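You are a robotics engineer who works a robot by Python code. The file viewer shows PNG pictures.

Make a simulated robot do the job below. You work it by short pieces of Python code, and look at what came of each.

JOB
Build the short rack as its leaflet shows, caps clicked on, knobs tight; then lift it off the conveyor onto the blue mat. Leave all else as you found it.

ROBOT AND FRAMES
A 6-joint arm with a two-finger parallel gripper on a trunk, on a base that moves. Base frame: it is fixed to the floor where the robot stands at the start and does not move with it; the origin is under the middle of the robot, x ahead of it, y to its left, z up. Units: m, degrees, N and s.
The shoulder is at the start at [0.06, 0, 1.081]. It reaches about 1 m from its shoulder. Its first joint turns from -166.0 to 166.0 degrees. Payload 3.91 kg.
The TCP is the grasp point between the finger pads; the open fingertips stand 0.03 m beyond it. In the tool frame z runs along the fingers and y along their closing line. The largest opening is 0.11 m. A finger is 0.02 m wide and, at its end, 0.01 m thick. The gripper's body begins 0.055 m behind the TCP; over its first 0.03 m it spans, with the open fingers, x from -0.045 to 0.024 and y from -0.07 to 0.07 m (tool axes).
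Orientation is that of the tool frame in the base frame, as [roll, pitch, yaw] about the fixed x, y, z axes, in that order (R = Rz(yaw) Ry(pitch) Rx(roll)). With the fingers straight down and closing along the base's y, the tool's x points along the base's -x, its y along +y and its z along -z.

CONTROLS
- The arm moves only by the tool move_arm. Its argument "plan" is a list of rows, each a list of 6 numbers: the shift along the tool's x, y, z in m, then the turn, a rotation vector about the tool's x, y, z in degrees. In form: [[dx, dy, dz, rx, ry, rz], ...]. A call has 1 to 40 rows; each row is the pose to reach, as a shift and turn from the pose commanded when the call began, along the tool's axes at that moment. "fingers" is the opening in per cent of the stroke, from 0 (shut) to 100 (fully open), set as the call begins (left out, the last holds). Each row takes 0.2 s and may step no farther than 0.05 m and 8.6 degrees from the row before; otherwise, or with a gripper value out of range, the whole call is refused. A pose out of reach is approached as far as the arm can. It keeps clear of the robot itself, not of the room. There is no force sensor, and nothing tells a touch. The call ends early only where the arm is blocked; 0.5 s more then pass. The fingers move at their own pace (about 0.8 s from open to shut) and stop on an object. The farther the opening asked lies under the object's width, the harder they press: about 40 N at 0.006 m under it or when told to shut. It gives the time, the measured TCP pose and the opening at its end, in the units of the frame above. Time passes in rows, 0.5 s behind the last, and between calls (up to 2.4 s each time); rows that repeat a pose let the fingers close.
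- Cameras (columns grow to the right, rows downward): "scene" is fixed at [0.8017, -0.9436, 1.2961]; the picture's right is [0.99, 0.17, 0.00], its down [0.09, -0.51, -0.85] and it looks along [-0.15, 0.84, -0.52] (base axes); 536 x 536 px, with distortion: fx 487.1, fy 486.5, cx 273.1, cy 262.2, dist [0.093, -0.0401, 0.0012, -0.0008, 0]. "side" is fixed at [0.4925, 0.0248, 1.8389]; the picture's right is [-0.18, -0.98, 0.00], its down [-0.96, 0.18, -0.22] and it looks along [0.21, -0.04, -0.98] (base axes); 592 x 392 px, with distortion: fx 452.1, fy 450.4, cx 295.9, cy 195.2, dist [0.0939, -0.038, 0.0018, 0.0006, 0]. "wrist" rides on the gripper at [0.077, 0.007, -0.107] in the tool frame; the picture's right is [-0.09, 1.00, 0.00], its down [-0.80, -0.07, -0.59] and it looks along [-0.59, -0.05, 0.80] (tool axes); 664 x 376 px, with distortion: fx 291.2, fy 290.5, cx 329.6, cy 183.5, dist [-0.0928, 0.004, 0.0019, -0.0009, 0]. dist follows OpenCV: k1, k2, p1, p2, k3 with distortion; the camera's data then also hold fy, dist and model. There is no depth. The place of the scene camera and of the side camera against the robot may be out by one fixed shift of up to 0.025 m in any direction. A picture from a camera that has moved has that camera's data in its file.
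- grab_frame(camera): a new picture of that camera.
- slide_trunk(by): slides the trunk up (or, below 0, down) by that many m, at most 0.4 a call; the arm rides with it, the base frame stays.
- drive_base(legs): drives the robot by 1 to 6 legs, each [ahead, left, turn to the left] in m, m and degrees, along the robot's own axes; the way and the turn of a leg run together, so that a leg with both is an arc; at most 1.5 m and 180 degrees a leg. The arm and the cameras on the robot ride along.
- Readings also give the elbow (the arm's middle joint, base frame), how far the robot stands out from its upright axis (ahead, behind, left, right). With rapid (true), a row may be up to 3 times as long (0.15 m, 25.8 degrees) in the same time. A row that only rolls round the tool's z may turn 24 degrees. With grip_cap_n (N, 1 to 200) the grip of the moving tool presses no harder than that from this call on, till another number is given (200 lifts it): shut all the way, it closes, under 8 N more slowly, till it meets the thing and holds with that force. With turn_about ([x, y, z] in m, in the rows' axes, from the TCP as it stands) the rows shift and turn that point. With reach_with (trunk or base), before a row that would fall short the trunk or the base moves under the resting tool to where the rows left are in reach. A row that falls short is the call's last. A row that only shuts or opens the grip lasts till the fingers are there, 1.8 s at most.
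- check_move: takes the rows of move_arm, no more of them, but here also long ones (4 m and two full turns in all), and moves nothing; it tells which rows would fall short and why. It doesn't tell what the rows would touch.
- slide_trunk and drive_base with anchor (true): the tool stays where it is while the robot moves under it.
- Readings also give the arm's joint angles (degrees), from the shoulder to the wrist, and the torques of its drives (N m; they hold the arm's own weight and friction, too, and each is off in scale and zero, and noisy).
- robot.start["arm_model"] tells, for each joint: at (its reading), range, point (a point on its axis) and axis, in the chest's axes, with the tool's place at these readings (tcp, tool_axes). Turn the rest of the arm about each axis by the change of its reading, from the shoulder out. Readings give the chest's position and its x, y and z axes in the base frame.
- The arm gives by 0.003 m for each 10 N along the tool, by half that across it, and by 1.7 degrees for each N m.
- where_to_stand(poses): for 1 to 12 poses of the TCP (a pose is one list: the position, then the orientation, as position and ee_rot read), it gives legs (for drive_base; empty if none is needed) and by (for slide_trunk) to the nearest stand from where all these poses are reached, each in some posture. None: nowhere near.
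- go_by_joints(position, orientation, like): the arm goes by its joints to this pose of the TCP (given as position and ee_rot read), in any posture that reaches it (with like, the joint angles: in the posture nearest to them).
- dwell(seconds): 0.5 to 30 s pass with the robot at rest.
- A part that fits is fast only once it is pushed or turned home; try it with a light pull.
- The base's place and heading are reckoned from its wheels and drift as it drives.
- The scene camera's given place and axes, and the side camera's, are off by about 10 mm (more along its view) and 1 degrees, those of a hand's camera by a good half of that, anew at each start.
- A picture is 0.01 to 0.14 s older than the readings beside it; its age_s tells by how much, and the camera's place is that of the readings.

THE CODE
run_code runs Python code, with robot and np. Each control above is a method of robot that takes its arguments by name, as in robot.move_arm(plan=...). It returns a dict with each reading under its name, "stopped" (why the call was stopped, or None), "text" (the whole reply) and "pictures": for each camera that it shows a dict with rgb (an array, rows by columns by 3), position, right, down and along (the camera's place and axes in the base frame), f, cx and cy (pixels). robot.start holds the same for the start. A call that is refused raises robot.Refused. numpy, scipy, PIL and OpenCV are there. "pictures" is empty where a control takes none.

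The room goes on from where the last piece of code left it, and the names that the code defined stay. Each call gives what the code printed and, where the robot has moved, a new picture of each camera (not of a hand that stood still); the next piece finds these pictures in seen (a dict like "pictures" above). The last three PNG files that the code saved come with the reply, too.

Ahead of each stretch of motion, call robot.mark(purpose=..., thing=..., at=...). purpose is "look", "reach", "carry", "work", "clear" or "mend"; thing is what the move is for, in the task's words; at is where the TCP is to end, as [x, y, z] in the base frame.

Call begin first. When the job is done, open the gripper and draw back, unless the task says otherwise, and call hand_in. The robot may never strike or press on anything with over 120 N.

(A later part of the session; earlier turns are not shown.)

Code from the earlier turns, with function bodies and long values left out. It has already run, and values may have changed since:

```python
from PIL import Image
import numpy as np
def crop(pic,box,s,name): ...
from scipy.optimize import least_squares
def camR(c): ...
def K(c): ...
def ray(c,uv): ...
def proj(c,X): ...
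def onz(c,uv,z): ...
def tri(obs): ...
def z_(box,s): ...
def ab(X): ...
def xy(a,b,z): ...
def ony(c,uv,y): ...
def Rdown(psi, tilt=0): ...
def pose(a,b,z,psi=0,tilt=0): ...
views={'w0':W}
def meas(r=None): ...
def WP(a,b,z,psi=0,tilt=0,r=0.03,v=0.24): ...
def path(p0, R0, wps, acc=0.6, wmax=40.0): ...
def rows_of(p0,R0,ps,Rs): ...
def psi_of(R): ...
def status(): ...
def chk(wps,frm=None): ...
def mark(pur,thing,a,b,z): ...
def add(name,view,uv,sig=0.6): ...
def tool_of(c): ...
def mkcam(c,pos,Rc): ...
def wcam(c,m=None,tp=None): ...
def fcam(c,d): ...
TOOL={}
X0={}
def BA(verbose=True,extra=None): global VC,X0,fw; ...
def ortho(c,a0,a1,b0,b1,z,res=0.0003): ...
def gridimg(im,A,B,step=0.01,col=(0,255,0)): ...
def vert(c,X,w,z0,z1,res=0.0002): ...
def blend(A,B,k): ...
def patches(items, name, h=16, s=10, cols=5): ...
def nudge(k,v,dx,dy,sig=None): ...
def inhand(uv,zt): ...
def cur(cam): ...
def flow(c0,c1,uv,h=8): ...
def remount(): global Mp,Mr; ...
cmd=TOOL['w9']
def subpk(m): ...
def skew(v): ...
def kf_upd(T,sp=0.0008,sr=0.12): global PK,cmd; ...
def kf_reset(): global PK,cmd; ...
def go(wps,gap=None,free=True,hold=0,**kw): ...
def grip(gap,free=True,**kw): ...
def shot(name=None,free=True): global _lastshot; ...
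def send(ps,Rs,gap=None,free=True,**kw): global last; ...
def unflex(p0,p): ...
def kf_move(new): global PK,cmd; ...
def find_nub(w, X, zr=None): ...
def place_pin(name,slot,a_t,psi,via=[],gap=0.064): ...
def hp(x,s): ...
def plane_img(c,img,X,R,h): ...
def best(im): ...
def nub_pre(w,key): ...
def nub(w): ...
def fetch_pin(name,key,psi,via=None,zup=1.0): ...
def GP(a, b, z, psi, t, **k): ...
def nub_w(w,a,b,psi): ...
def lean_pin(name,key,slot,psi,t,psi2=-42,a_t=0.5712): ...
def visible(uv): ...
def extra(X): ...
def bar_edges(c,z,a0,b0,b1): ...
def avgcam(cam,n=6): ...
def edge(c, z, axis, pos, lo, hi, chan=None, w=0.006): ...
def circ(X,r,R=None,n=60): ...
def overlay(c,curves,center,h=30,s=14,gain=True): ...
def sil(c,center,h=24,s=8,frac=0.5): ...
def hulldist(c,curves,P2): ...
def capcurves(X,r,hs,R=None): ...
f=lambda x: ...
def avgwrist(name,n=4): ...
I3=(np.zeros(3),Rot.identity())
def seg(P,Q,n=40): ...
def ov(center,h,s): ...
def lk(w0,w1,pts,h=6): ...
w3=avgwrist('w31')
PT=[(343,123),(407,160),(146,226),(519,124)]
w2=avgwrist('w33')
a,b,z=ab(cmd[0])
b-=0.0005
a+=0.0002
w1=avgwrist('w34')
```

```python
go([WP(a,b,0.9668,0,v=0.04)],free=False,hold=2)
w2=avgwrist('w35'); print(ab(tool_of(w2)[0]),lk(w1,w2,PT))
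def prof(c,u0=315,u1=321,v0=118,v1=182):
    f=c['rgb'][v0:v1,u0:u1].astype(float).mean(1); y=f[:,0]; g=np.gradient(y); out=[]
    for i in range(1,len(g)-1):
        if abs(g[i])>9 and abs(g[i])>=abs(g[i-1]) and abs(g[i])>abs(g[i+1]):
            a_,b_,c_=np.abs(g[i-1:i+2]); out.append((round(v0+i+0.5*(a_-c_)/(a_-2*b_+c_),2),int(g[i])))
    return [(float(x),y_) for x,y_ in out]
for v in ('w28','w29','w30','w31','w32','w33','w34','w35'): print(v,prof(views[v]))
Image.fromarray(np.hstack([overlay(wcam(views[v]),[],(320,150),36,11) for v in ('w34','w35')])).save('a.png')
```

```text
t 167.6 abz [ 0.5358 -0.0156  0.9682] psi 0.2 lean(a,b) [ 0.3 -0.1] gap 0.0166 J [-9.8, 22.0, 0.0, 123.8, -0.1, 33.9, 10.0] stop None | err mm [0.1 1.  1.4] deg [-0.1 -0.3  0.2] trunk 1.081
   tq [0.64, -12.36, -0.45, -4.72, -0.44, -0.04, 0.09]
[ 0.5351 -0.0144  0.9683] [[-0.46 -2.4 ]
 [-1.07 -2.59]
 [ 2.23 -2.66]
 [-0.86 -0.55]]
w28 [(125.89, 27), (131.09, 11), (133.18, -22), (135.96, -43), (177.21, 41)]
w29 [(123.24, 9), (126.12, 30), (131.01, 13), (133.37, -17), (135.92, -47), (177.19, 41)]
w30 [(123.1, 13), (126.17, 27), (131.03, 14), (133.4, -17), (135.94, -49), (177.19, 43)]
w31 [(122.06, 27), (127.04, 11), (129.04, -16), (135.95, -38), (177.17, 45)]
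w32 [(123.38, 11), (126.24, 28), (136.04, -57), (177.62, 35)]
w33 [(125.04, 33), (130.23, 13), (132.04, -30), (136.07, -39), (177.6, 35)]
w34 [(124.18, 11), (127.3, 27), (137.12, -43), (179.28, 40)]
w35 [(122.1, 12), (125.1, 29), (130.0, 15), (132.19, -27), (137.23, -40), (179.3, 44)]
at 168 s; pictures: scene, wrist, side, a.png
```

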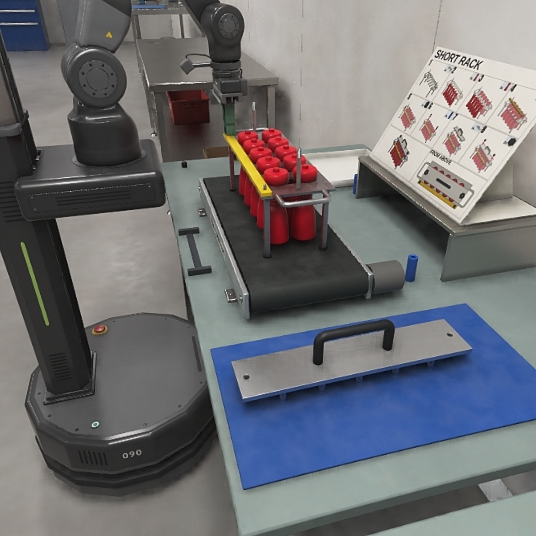

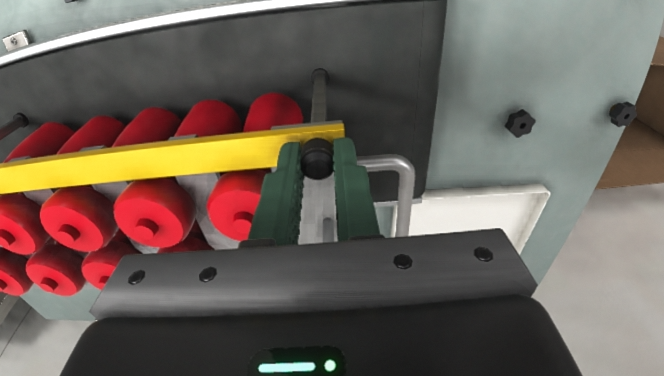

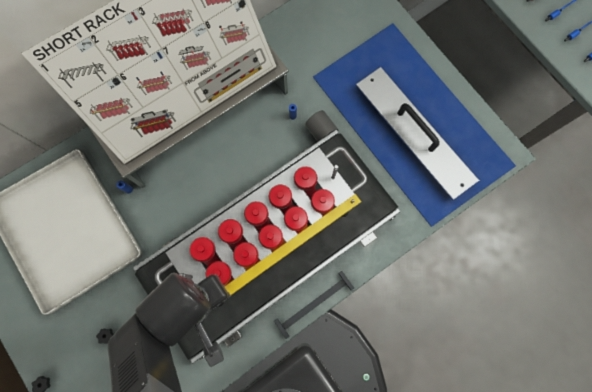

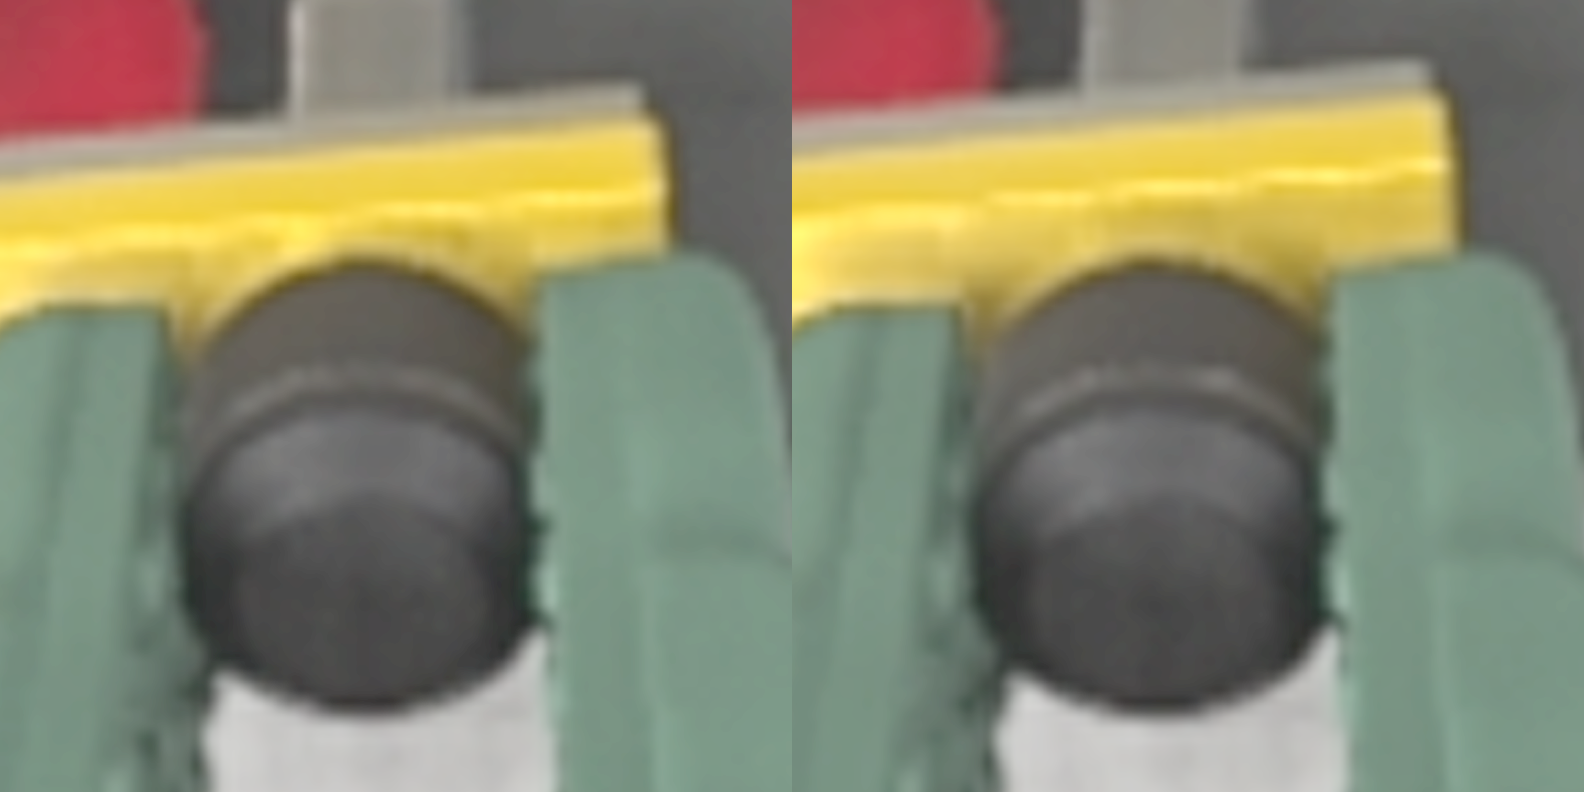

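```python
def pr(name):
    w=avgwrist(name); print('   ',name,'cmd z %.4f'%cmd[0][2],prof(w)); return w
kf_upd(meas(),0.001)
a,b,z=ab(cmd[0]); b-=0.0006
mark('mend','first black cap',a,b,1.01)
go([WP(a,b,1.012,0,v=0.1)])
mark('work','first black cap',a,b,0.957)
go([WP(a,b,0.982,0,r=0.002,v=0.1),WP(a,b,0.969,0,v=0.03)],free=False,hold=1); pr('c1')
go([WP(a,b,0.9665,0,v=0.01)],free=False,hold=1); pr('c2')
go([WP(a,b,0.957,0,v=0.015)],free=False,hold=1); pr('c3')
go([WP(a,b,0.9645,0,v=0.006)],free=False,hold=2); pr('c4')
go([WP(a,b,0.9667,0,v=0.004)],free=False,hold=2); pr('c5')
```

```text
t 168.6 abz [ 0.5355 -0.0174  1.0115] psi -0.0 lean(a,b) [ 0.2 -0. ] gap 0.0166 J [-9.5, 14.6, 0.0, 121.0, 0.0, 44.3, 9.6] stop None | err mm [-0.2 -0.4 -0.5] deg [-0.  -0.2  0. ] trunk 1.0809
   tq [-0.04, -10.48, -0.5, -5.53, -0.52, 0.16, 0.12]
t 169.8 abz [ 0.5359 -0.0159  0.9701] psi 0.0 lean(a,b) [0.2 0.1] gap 0.0166 J [-9.6, 21.6, 0.0, 123.5, 0.1, 34.8, 9.6] stop None | err mm [0.2 1.1 1.1] deg [ 0.1 -0.2  0. ] trunk 1.0809
   tq [0.73, -13.33, -0.32, -3.78, -0.72, 0.15, 0.13]
    c1 cmd z 0.9690 [(123.9, 31), (129.21, 13), (131.02, -26), (137.22, -38), (179.25, 43)]
t 170.5 abz [ 0.5353 -0.017   0.9675] psi 0.0 lean(a,b) [0.3 0.1] gap 0.0166 J [-9.6, 21.9, 0.0, 123.8, 0.1, 34.1, 9.6] stop None | err mm [-0.3  0.   1. ] deg [ 0.1 -0.3  0. ] trunk 1.0809
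   tq [0.47, -11.65, -0.67, -3.64, -0.73, 0.27, 0.18]
    c2 cmd z 0.9665 [(123.09, 11), (126.01, 27), (131.04, 12), (133.12, -23), (137.29, -39), (179.23, 41)]
t 171.6 abz [ 0.5356 -0.0164  0.9647] psi -0.0 lean(a,b) [ 0.2 -0. ] gap 0.0166 J [-9.7, 22.6, 0.0, 123.7, 0.0, 33.6, 9.7] stop None | err mm [-0.   0.7  7.7] deg [-0.  -0.2  0. ] trunk 1.0804
   tq [0.27, -6.11, -0.75, -0.93, -0.13, 0.05, 0.18]
    c3 cmd z 0.9570 [(124.32, 10), (127.42, 25), (137.26, -44), (179.26, 41)]
t 173.5 abz [ 0.536  -0.0168  0.9648] psi -0.0 lean(a,b) [ 0.2 -0. ] gap 0.0166 J [-9.7, 22.4, 0.0, 123.8, 0.0, 33.7, 9.8] stop None | err mm [0.3 0.2 0.3] deg [-0.  -0.2  0. ] trunk 1.0815
   tq [0.01, -12.45, -0.22, -4.46, -0.38, -0.07, 0.06]
    c4 cmd z 0.9645 [(124.02, 12), (127.27, 26), (132.04, 10), (134.23, -14), (137.29, -43), (179.25, 41)]
t 174.6 abz [ 0.5361 -0.0167  0.9674] psi -0.0 lean(a,b) [ 0.2 -0. ] gap 0.0166 J [-9.7, 22.1, 0.0, 123.7, 0.0, 34.2, 9.8] stop None | err mm [0.4 0.4 0.7] deg [-0.  -0.2  0. ] trunk 1.0816
   tq [-0.25, -12.99, -0.26, -4.45, -0.56, -0.16, 0.11]
    c5 cmd z 0.9667 [(122.05, 12), (125.25, 25), (129.98, 10), (132.32, -19), (137.29, -38), (179.29, 43)]
at 175 s; pictures: scene, wrist, side
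```

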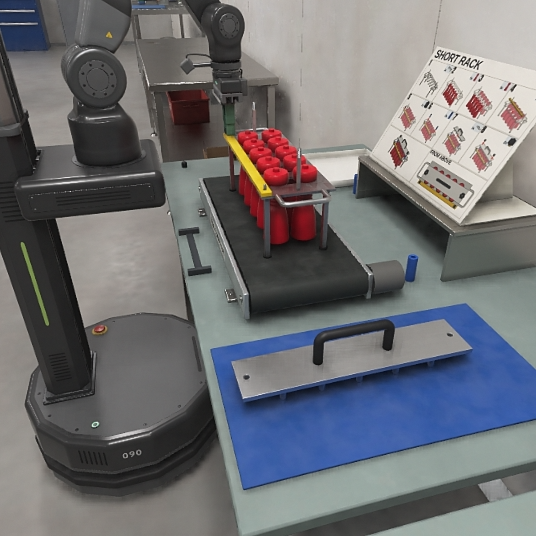

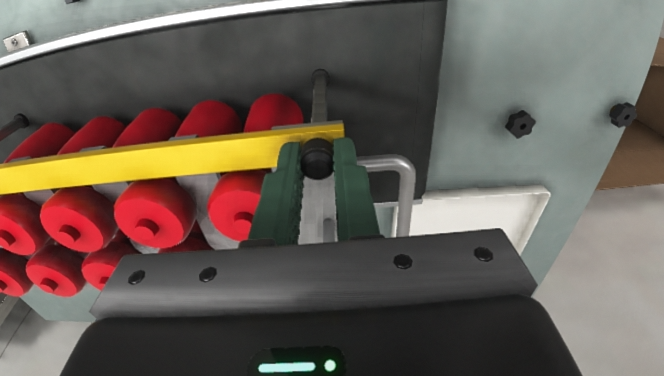

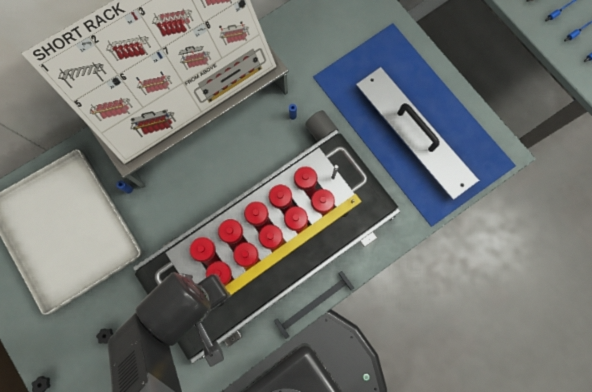

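```python
def rel(v,zt):
    c=wcam(views[v],tp=(np.array([*cmd[0][:2],zt]),cmd[1])); return c
c=rel('c4',0.9647)
im1=gridimg(*ortho(c,0.515,0.56,-0.04,0.008,0.9332,0.00006),step=0.005)
c27=wcam(views['w27'],tp=TOOL['w27'])
im2=gridimg(*ortho(c27,0.515,0.56,-0.04,0.008,0.9332,0.00006),step=0.005)
c13=VC['w13']
im3=gridimg(*ortho(c13,0.515,0.56,-0.04,0.008,0.9252,0.00006),step=0.005)
Image.fromarray(np.hstack([im1,im2])).save('a.png'); Image.fromarray(im3).save('b.png')
print(ab(cmd[0]))
```

```text
[ 0.5357 -0.017   0.9667]
at 175 s; pictures: a.png, b.png
```

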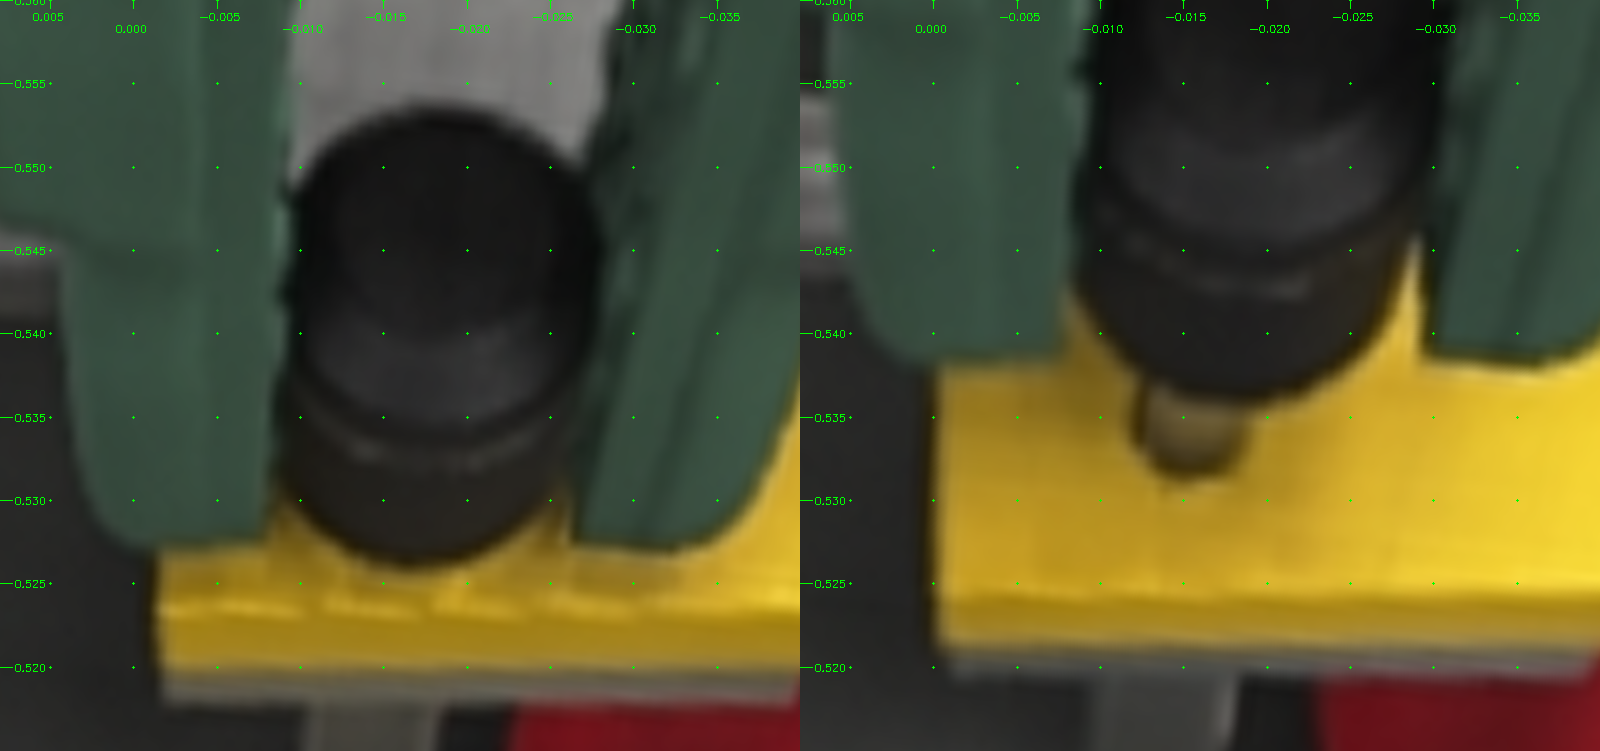

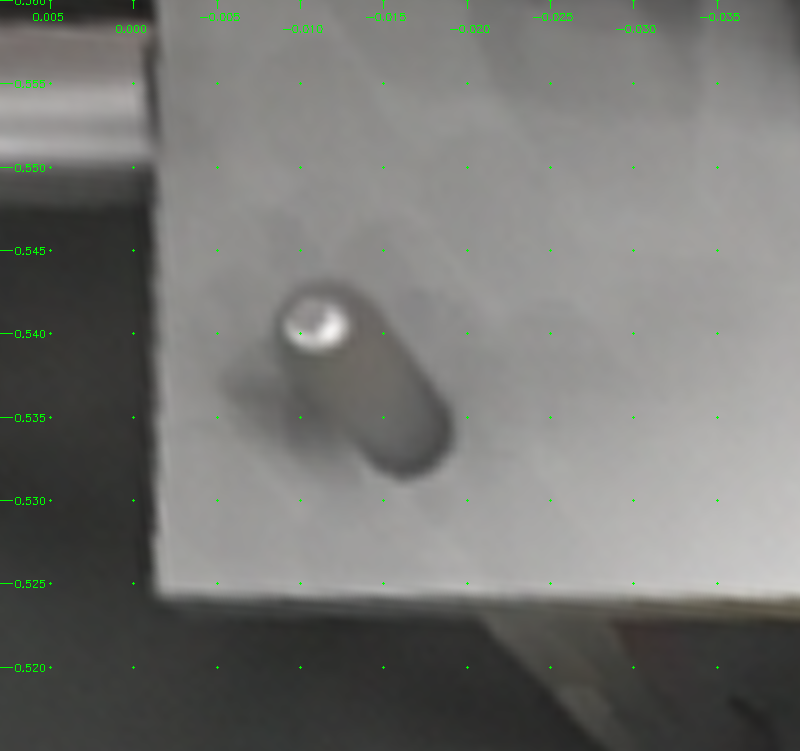

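```python
a,b,z=ab(cmd[0]); a-=0.0006
mark('mend','first black cap',a,b,0.985)
go([WP(a,b,0.986,0,v=0.06)])
mark('work','first black cap',a,b,0.955)
go([WP(a,b,0.968,0,r=0.001,v=0.04),WP(a,b,0.955,0,v=0.02)],free=False,hold=1); pr('c6')
go([WP(a,b,0.9632,0,v=0.01)],free=False,hold=1); pr('c7')
grip(0.011,free=False,grip_cap_n=2); pr('c8')
go([WP(a,b,0.970,0,v=0.01)],free=False,hold=1); pr('c9')
Image.fromarray(np.hstack([overlay(wcam(views[v]),[],(320,150),36,8) for v in ('c7','c8','c9')])).save('a.png')
```

```text
t 175.4 abz [ 0.5334 -0.0157  0.988 ] psi -0.0 lean(a,b) [ 0.3 -0. ] gap 0.0166 J [-9.8, 18.4, 0.0, 122.8, 0.0, 38.6, 9.9] stop None | err mm [-1.6  1.4  2. ] deg [-0.  -0.3  0. ] trunk 1.0816
   tq [-0.29, -10.88, -0.28, -4.79, -0.5, 0.06, 0.17]
t 176.9 abz [ 0.5356 -0.0169  0.9649] psi 0.1 lean(a,b) [-0.   0.2] gap 0.0166 J [-9.3, 22.8, 0.0, 123.5, 0.5, 33.8, 9.0] stop None | err mm [0.6 0.1 9.9] deg [0.2 0.  0.1] trunk 1.0814
   tq [1.06, -1.32, -0.51, 0.78, -0.05, 0.02, 0.12]
    c6 cmd z 0.9550 [(124.19, 12), (127.65, 23), (137.1, -47), (179.24, 39)]
t 178.2 abz [ 0.5357 -0.0168  0.9649] psi -0.0 lean(a,b) [-0.2  0.2] gap 0.0166 J [-9.5, 22.5, 0.0, 123.6, 0.5, 34.0, 9.3] stop None | err mm [0.6 0.2 1.7] deg [ 0.2  0.2 -0. ] trunk 1.0803
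   tq [0.94, -9.99, -0.48, -3.6, -0.53, 0.02, 0.07]
    c7 cmd z 0.9632 [(124.2, 12), (127.58, 23), (137.28, -45), (179.27, 40)]
t 178.9 abz [ 0.5357 -0.0168  0.9649] psi -0.0 lean(a,b) [-0.1  0.2] gap 0.0173 J [-9.5, 22.5, 0.0, 123.6, 0.5, 33.9, 9.2] stop None | err mm [0.6 0.2 1.7] deg [ 0.2  0.1 -0. ] trunk 1.0804
   tq [0.28, -10.87, -0.69, -2.98, -0.63, 0.02, 0.19]
    c8 cmd z 0.9632 [(124.25, 12), (127.59, 24), (137.26, -47), (179.27, 41)]
t 180.0 abz [ 0.5348 -0.015   0.9673] psi 0.0 lean(a,b) [-0.2 -0.3] gap 0.0174 J [-9.8, 21.8, 0.0, 123.6, -0.2, 34.8, 10.1] stop None | err mm [-0.3  2.1 -2.7] deg [-0.3  0.2  0. ] trunk 1.0803
   tq [0.84, -13.77, -0.56, -5.19, -0.95, 0.03, 0.16]
    c9 cmd z 0.9700 [(122.05, 11), (125.1, 27), (130.04, 14), (132.46, -27), (134.32, -36), (145.12, -9), (175.59, 33)]
at 180 s; pictures: scene, wrist, side, a.png
```

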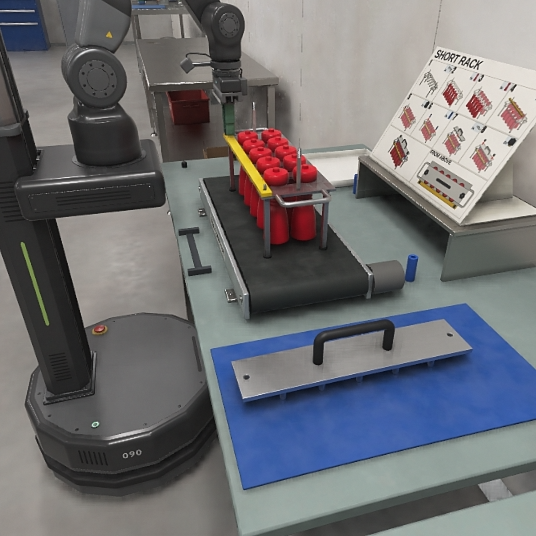

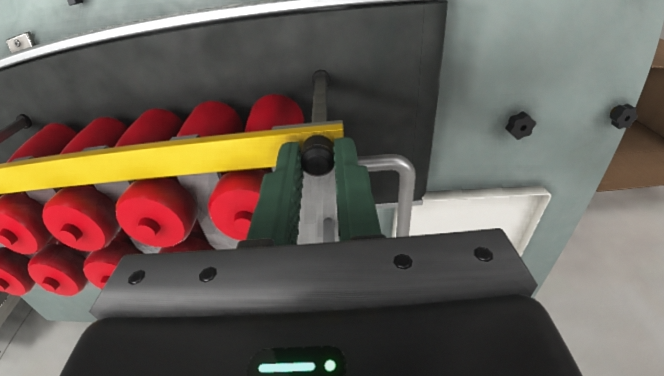

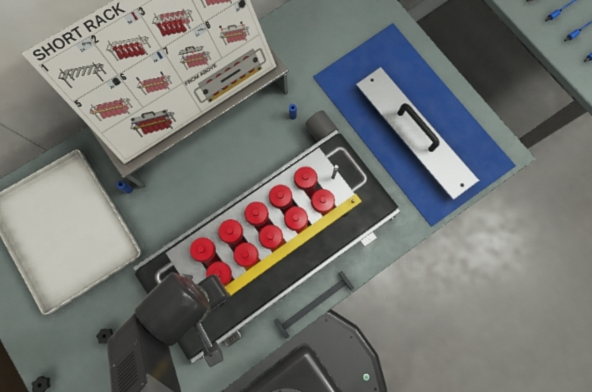

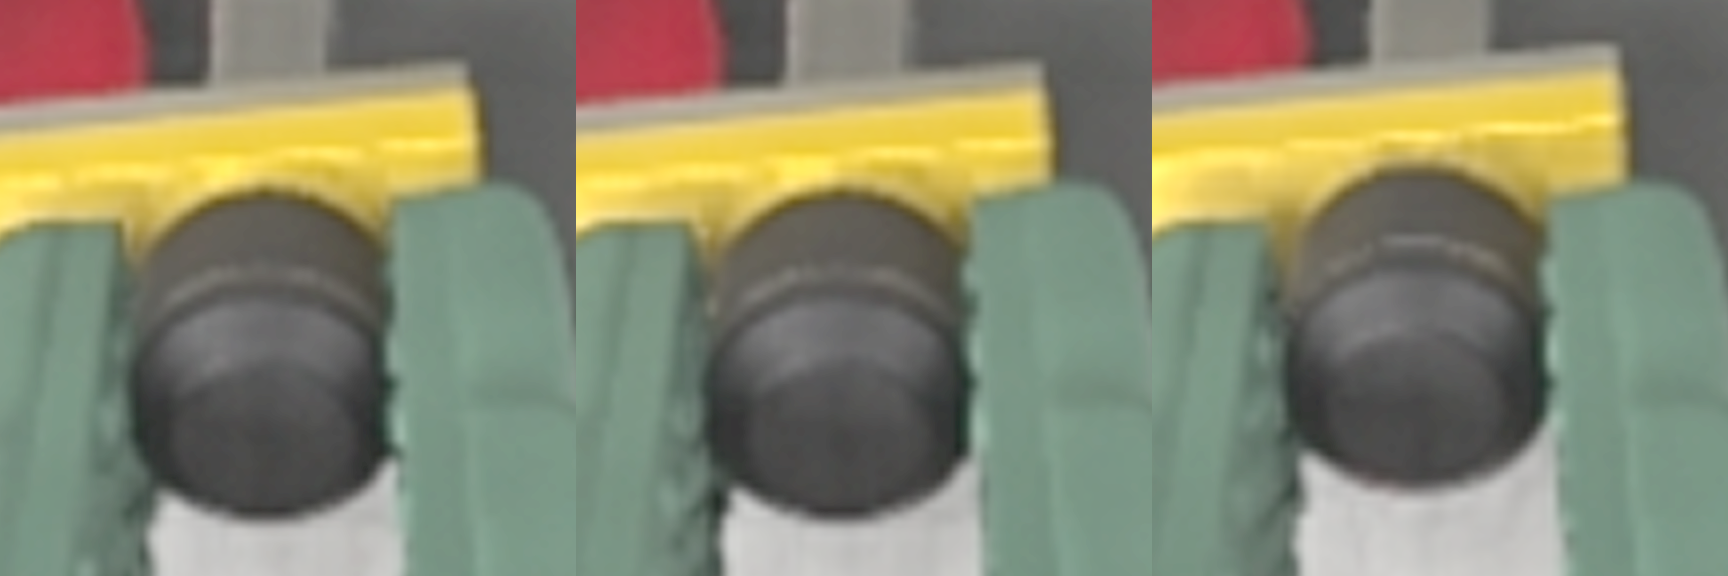

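```python
a,b,z=ab(cmd[0])
mark('clear','first black cap',a,b,1.0)
grip(0.034,grip_cap_n=200,free=False); pr('c10')
ca,cb=0.4523,0.380
mark('reach','second black cap',ca,cb,0.752)
go([WP(a,b,1.0,0,r=0.012,v=0.12),WP(0.49,0.12,0.99,0,r=0.07),WP(ca,cb,0.84,0,r=0.04),WP(ca,cb,0.785,0,v=0.12)])
w=shot('w36')
crop(w,(230,70,430,210),6,'a.png')
Sn=avgcam('scene',4); crop(Sn,(215,115,255,150),20,'b.png')
```

```text
t 180.8 abz [ 0.5356 -0.017   0.9711] psi 0.0 lean(a,b) [-0.3 -0.3] gap 0.0339 J [-9.7, 21.6, 0.0, 123.5, -0.2, 35.2, 10.0] stop None | err mm [0.5 0.1 1.1] deg [-0.3  0.3  0. ] trunk 1.0805
   tq [-0.37, -12.9, -0.62, -4.32, -0.58, 0.12, 0.16]
    c10 cmd z 0.9700 [(123.56, 25), (130.17, -29), (132.7, -31), (173.09, 35)]
t 184.6 abz [0.4518 0.3791 0.7844] psi 0.0 lean(a,b) [-0.3 -0.3] gap 0.0339 J [-70.7, 59.0, 0.0, 100.3, 0.5, 20.9, 70.4] stop None | err mm [-0.5 -0.9 -0.6] deg [-0.3  0.3  0. ] trunk 1.0812
   tq [0.17, -26.58, -0.62, -2.0, -0.29, -0.02, 0.17]
at 185 s; pictures: scene, wrist, side, a.png, b.png
```

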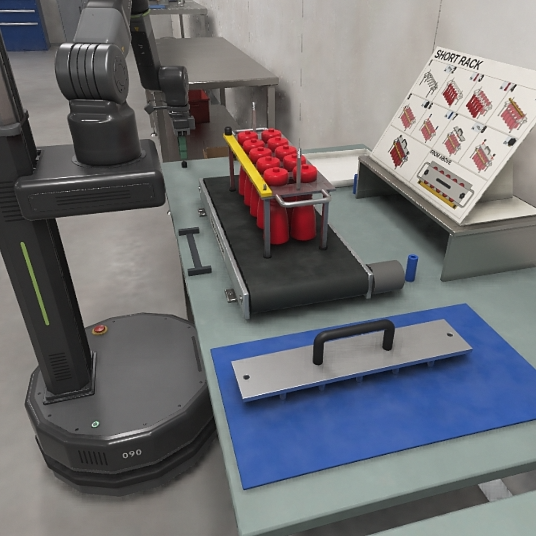

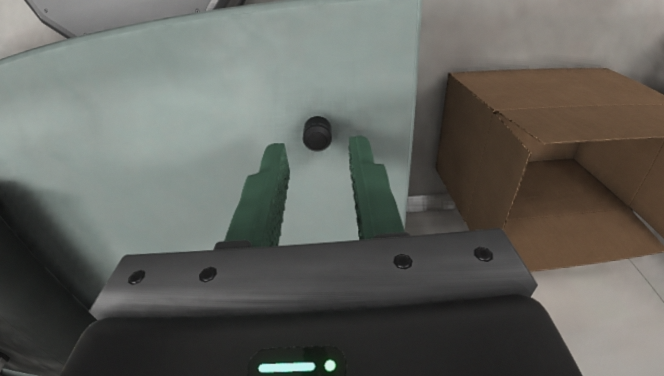

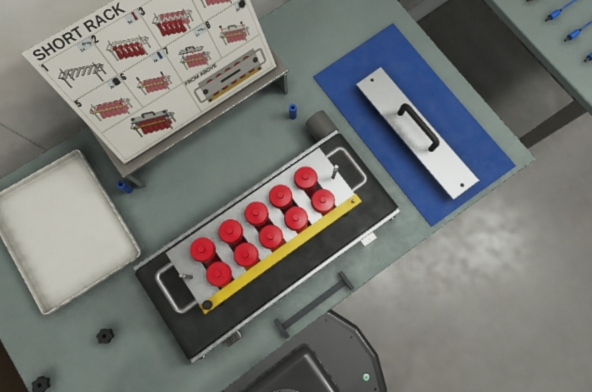

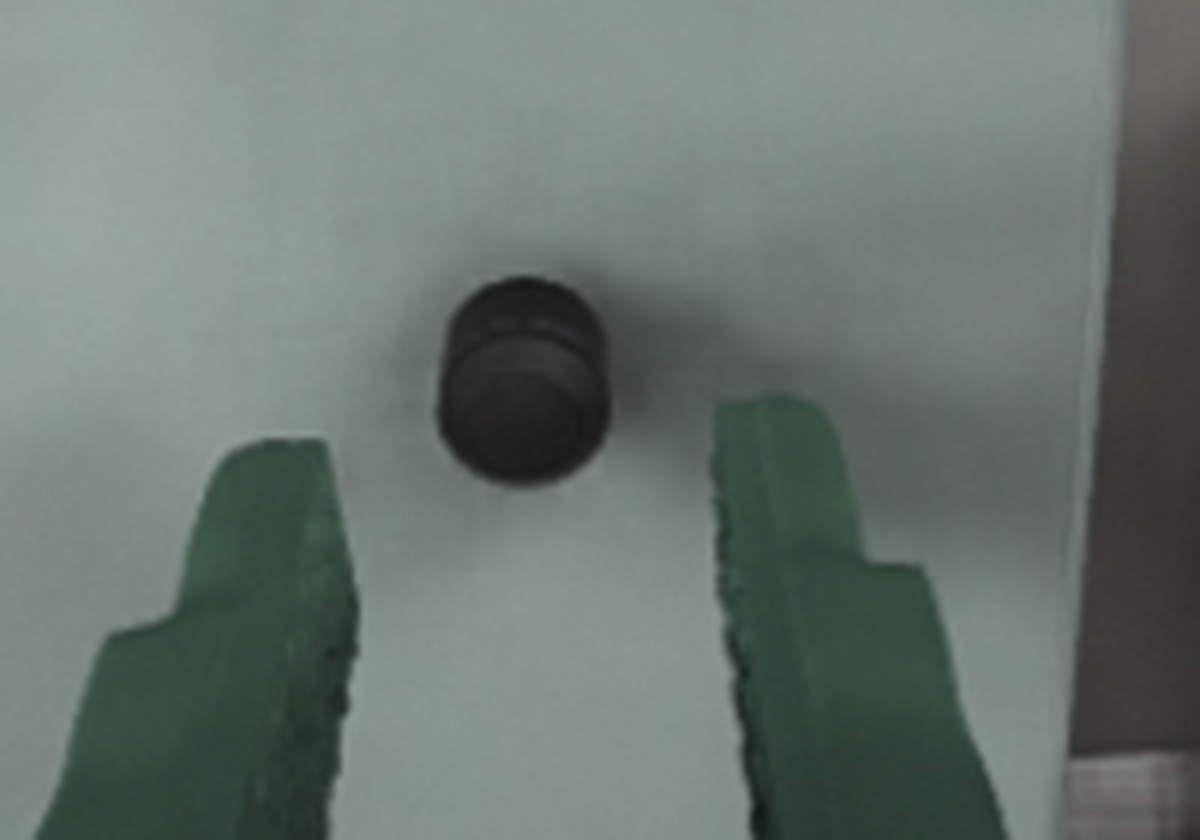

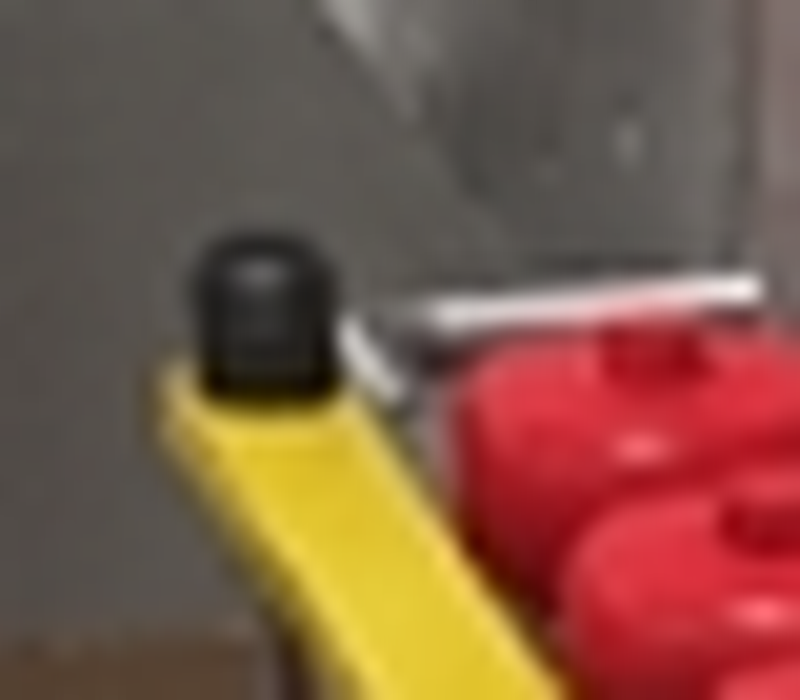

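```python
c=wcam(w,tp=cmd); qq=z_((230,70),6)
P2=np.array([qq(*p) for p in [(525,276),(470,295),(448,335),(580,292),(604,330),(437,405),(612,400),(525,488),(465,465),(590,460)]])
s_=least_squares(lambda x:hulldist(c,capcurves(np.r_[x[:2],0.718],x[2],0.0144),P2),np.r_[xy(ca,cb,0)[:2],0.0087],x_scale=0.001); ca,cb,_=ab(np.r_[s_.x[:2],0]); print(ca,cb,s_.x[2],np.round(s_.fun,1))
mark('reach','second black cap',ca,cb,0.7515)
go([WP(ca,cb,0.772,0,r=0.005,v=0.08),WP(ca,cb,0.7515,0,v=0.08)])
grip(0.011)
shot('w37',free=False)
pa,pb,_=ab(X0['pinN'])
mark('carry','second black cap',pa,pb,0.987)
go([WP(ca,cb,0.87,0,r=0.07),WP(0.50,0.10,1.01,0,r=0.08),WP(0.515,-0.19,1.015,0,r=0.08),WP(pa,pb,1.005,0,r=0.015),WP(pa,pb,0.987,0,v=0.06)])
shot(); w=avgwrist('w38')
Image.fromarray(overlay(wcam(w,tp=cmd),[],(315,145),38,14)).save('a.png')
Sn=avgcam('scene',4); crop(Sn,(245,150,295,205),16,'b.png')
```

```text
0.4526769208546017 0.3780915200044587 0.008951726408577233 [-0.1  0.1 -0.2  0.2 -0.2  0.1  0.2  0.1 -0.  -0.2]
t 185.6 abz [0.4526 0.3776 0.754 ] psi -0.0 lean(a,b) [-0.1  0.3] gap 0.0339 J [-70.3, 63.4, 0.0, 99.4, 0.8, 17.0, 69.8] stop None | err mm [-0.1 -0.5  2.5] deg [ 0.3  0.1 -0. ] trunk 1.0812
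   tq [0.52, -26.51, -0.6, -1.61, -0.23, -0.03, 0.13]
t 186.3 abz [0.4525 0.3774 0.7544] psi -0.0 lean(a,b) [-0.2  0.2] gap 0.0171 J [-70.3, 63.4, 0.0, 99.4, 0.7, 17.1, 69.8] stop None | err mm [-0.1 -0.6  1.9] deg [ 0.11  0.17 -0.  ] trunk 1.0812
   tq [0.12, -26.67, -0.3, -1.6, -0.22, 0.06, 0.16]
t 191.8 abz [ 0.5331 -0.3661  0.986 ] psi -0.0 lean(a,b) [-0.2  0.3] gap 0.017 J [44.4, 35.7, 0.0, 94.0, 0.0, 50.5, -44.2] stop None | err mm [-0.7  0.6 -1. ] deg [ 0.3  0.2 -0. ] trunk 1.08
   tq [0.34, -22.16, -0.36, -6.47, -0.58, 0.06, 0.1]
at 192 s; pictures: scene, wrist, side, a.png, b.png
```

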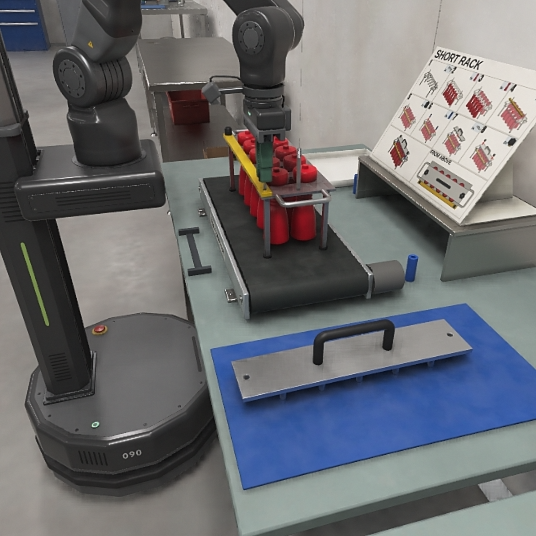

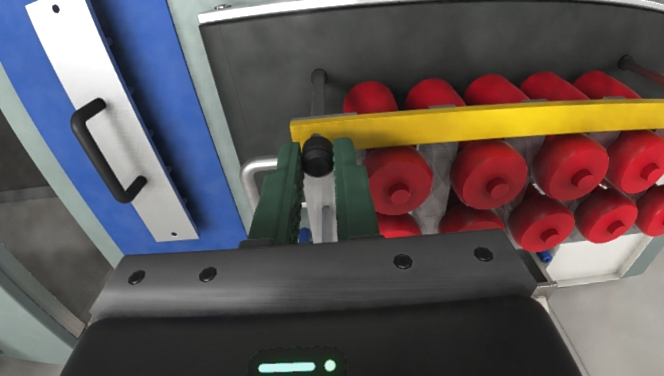

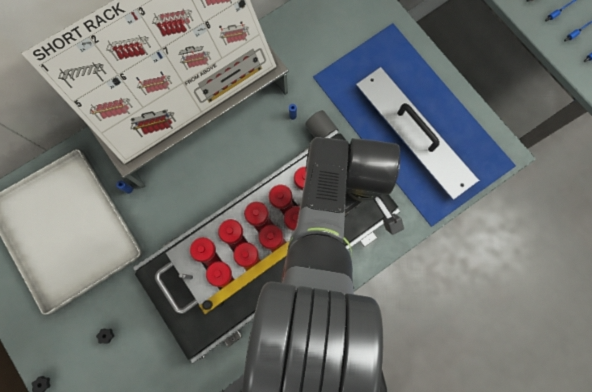

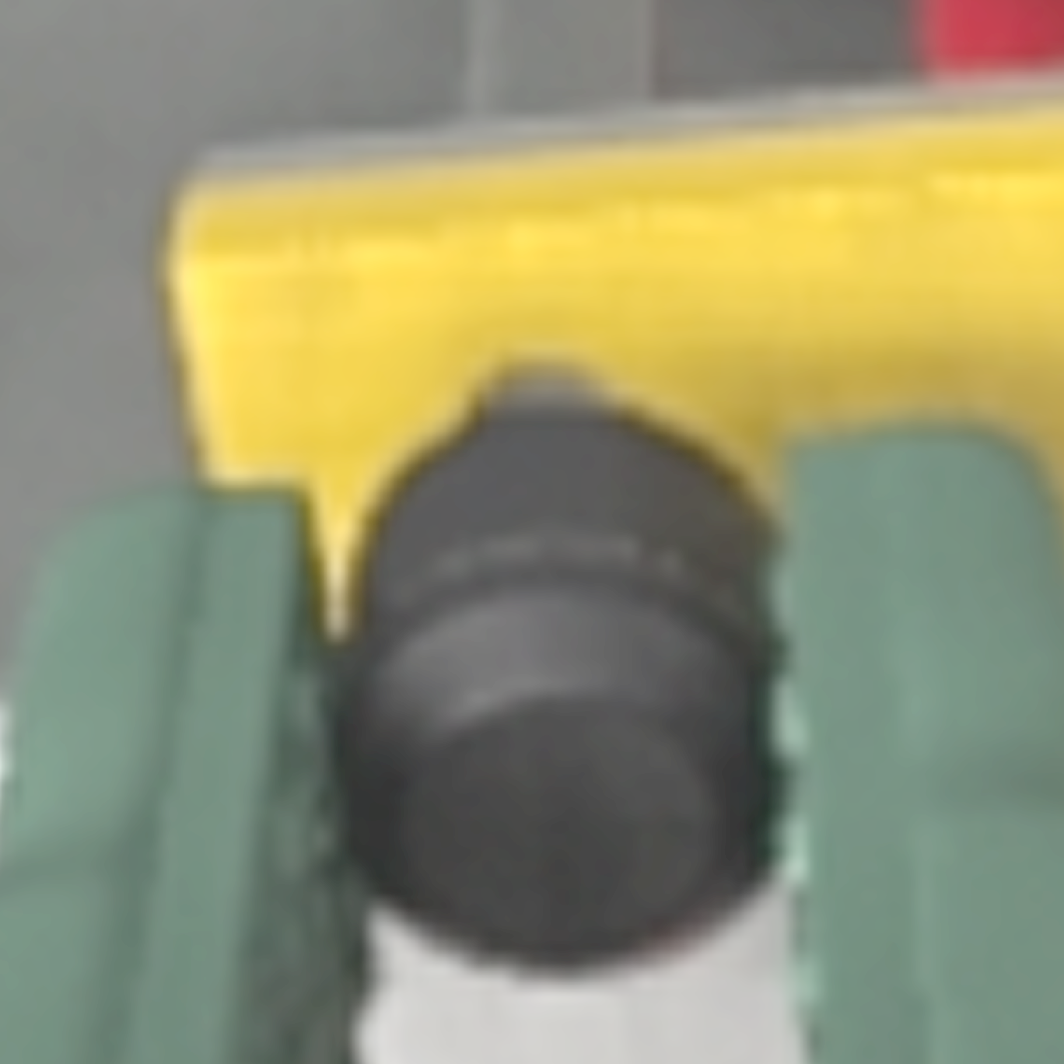

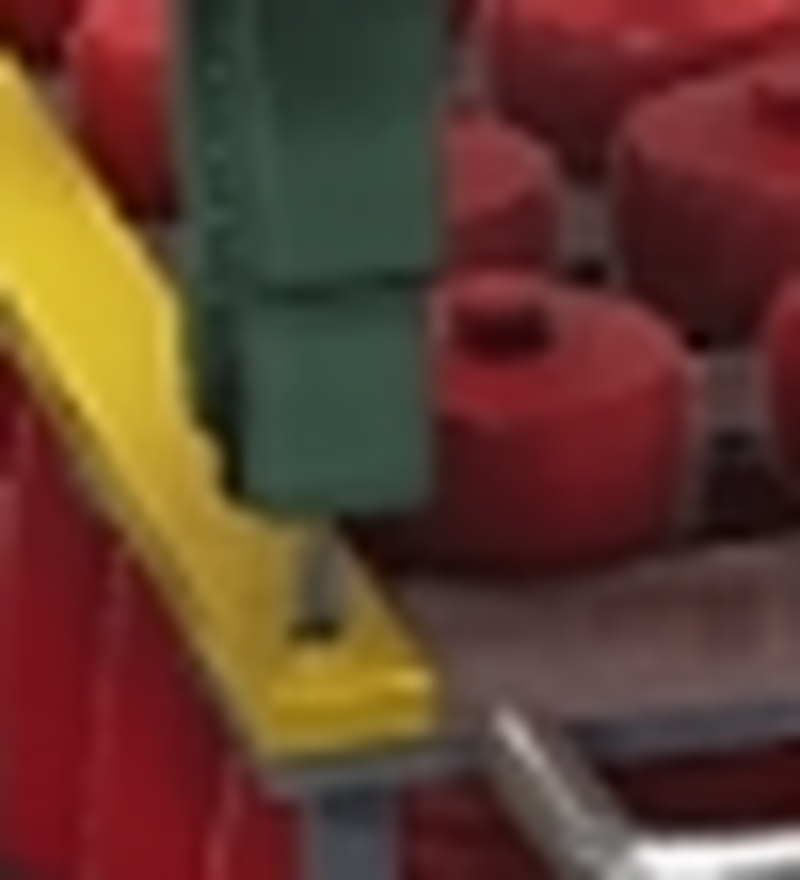

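```python
o=ov((315,145),38,14); c=wcam(w,tp=cmd); ct=wcam(w,tp=I3)
print('grasp z',ab(tool_of(views['w37'])[0]),ab(tool_of(views['w26'])[0]))
P2=np.array([o(*p) for p in [(570,402),(440,442),(385,500),(690,445),(750,500),(565,976),(440,948),(375,908),(700,945),(770,885),(332,760),(783,740)]])
zb=0.0345
fit=least_squares(lambda x:hulldist(ct,[circ(np.r_[x[:2],zb],x[2]),circ(np.r_[x[:2],zb-x[3]],x[2])],P2),[0,0,0.009,0.0135],x_scale=0.001); print(fit.x,np.round(fit.fun,1))
Xb=ab(cmd[0]+cmd[1].apply(np.r_[fit.x[:2],zb])); pn=ab(onz(c,o(545,357),0.9332))+[0.0032,0,0]; print('cap',Xb,'pin',pn,'cmd',ab(cmd[0]))
print('plate corner',ab(onz(c,o(195,187),0.9252)),'bar end',ab(onz(c,o(188,400),0.9332)),'bar front',ab(onz(c,o(545,232),0.9332)))
a,b,z=ab(cmd[0]); a+=pn[0]-Xb[0]-0.0005; b+=pn[1]-Xb[1]; print(a,b)
mark('work','second black cap',a,b,0.957)
go([WP(a,b,0.982,0,r=0.002,v=0.03),WP(a,b,0.970,0,v=0.03)],free=False); pr('d1')
Image.fromarray(overlay(wcam(views['d1'],tp=cmd),[],(315,145),38,14)).save('a.png')
```

```text
grasp z [0.4526 0.3777 0.7523] [0.5776 0.3236 0.7537]
[ 0.0006 -0.0001  0.0086  0.015 ] [ 0.3 -0.  -0.2 -0.2 -0.  -0.4 -0.3  0.4  0.1  0.5  0.1 -0.3]
cap [ 0.5324 -0.3657  0.9514] pin [ 0.5339 -0.3668  0.9332] cmd [ 0.533  -0.3657  0.9859]
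plate corner [ 0.5246 -0.382   0.9252] bar end [ 0.5312 -0.3827  0.9332] bar front [ 0.5247 -0.3661  0.9332]
0.5339799750695315 -0.36671178810269417
t 192.8 abz [ 0.5345 -0.3646  0.97  ] psi 0.2 lean(a,b) [ 0.1 -0.1] gap 0.017 J [44.4, 37.3, 0.0, 94.5, 0.0, 48.0, -44.3] stop None | err mm [0.5 2.1 0. ] deg [-0.1 -0.1  0.2] trunk 1.08
   tq [0.42, -22.41, -0.65, -4.47, -0.59, 0.93, 0.13]
    d1 cmd z 0.9700 [(125.57, 21), (132.26, -14), (135.9, -42), (156.88, -9), (176.73, 29)]
at 193 s; pictures: scene, wrist, side, a.png
```

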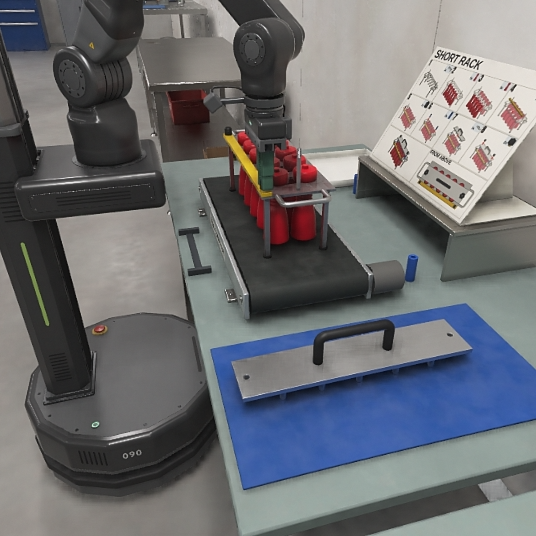

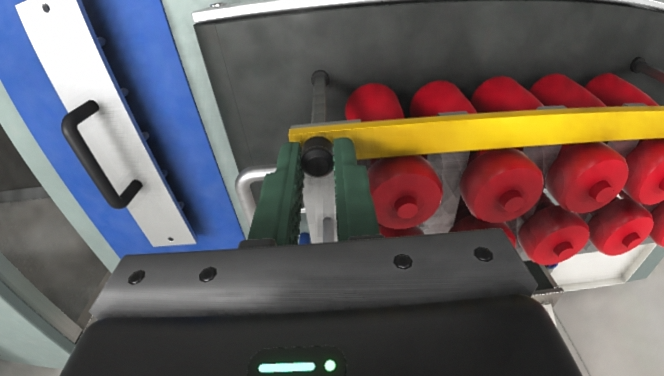

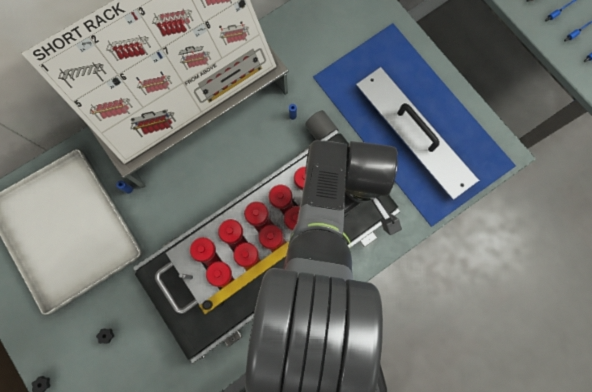

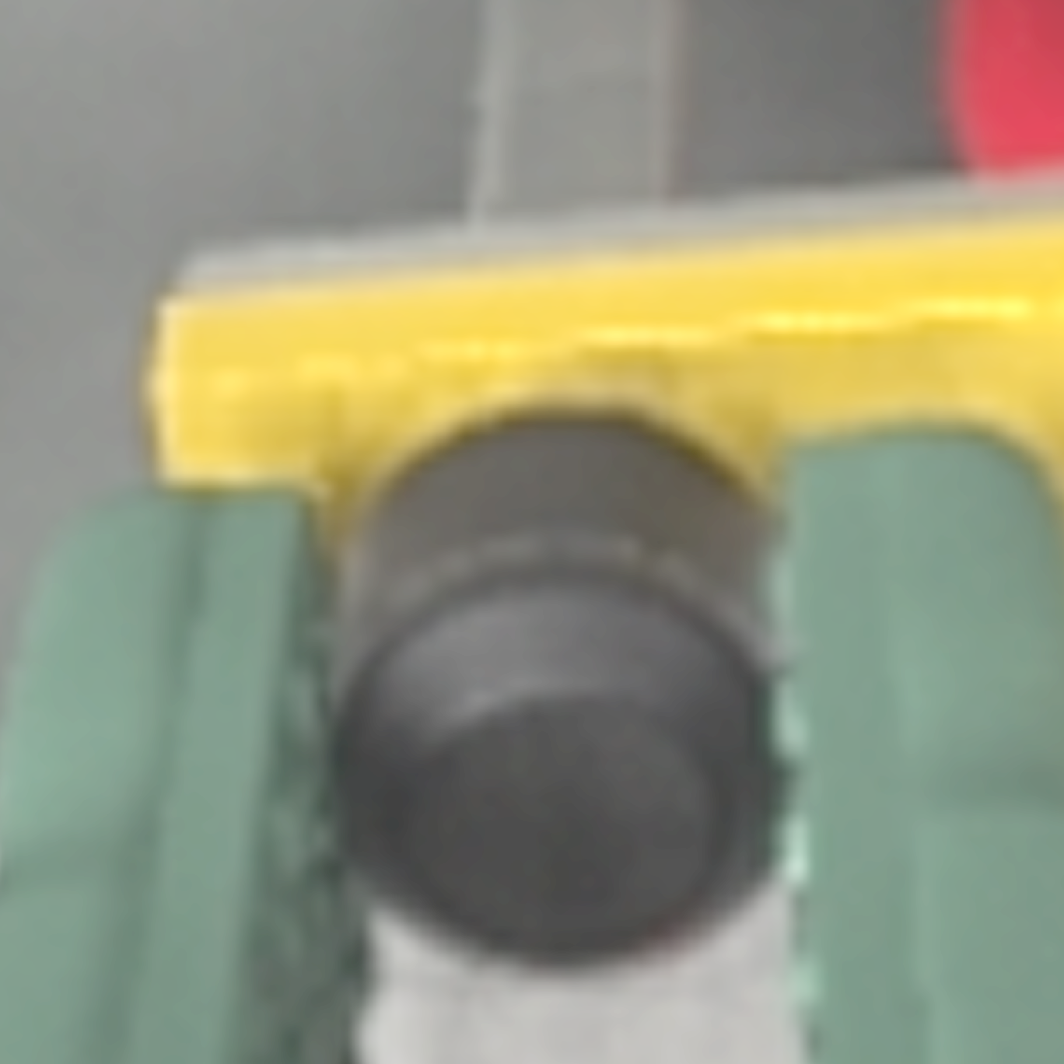

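```python
a,b,z=ab(cmd[0]); a+=0.0003; b-=0.0005
go([WP(a,b,0.956,0,v=0.02)],free=False,hold=1); pr('d2')
zs=meas()[0][2]; print(zs)
go([WP(a,b,zs-0.0018,0,v=0.01)],free=False); pr('d3')
grip(0.011,free=False,grip_cap_n=1.5)
go([WP(a,b,zs+0.004,0,v=0.008)],free=False,hold=1); pr('d4')
Image.fromarray(np.hstack([overlay(wcam(views[v]),[],(315,150),36,8) for v in ('d2','d3','d4')])).save('a.png')
```

```text
t 193.8 abz [ 0.5355 -0.3671  0.9673] psi 0.2 lean(a,b) [ 0.1 -0.3] gap 0.017 J [44.3, 37.8, 0.0, 94.3, 0.0, 47.5, -44.2] stop None | err mm [ 1.2  0.1 11.3] deg [-0.3 -0.1  0.2] trunk 1.0807
   tq [0.35, -6.32, -0.5, 1.86, 0.44, 0.57, 0.19]
    d2 cmd z 0.9560 [(123.32, 11), (126.12, 26), (135.91, -47), (176.81, 28)]
0.9673
t 195.0 abz [ 0.5356 -0.3673  0.9673] psi -0.0 lean(a,b) [ 0.  -0.2] gap 0.017 J [44.3, 37.6, 0.0, 94.4, 0.0, 47.8, -44.2] stop None | err mm [ 1.3 -0.1  1.8] deg [-0.2  0.   0. ] trunk 1.0809
   tq [0.6, -19.17, -0.88, -2.85, -0.44, 0.85, 0.1]
    d3 cmd z 0.9655 [(123.21, 12), (126.16, 27), (131.07, 11), (135.92, -51), (156.91, -9), (176.83, 31)]
t 195.9 abz [ 0.5345 -0.3671  0.9665] psi -0.0 lean(a,b) [ 0.2 -0.2] gap 0.018 J [44.4, 37.6, 0.0, 94.6, 0.1, 47.4, -44.3] stop None | err mm [0.3 0.1 1. ] deg [-0.2 -0.2 -0. ] trunk 1.0811
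   tq [-0.02, -19.82, -0.61, -4.45, -0.33, 0.42, 0.14]
t 197.1 abz [ 0.5347 -0.3659  0.9704] psi -0.0 lean(a,b) [ 0.2 -0.2] gap 0.0177 J [44.3, 37.3, 0.0, 94.6, 0.1, 47.7, -44.3] stop None | err mm [ 0.4  1.3 -0.9] deg [-0.2 -0.2 -0. ] trunk 1.081
   tq [-0.57, -25.53, -0.56, -6.23, -0.7, 0.37, 0.18]
    d4 cmd z 0.9713 [(123.15, 14), (125.69, 22), (135.08, -38), (175.7, 31)]
at 197 s; pictures: scene, wrist, side, a.png
```

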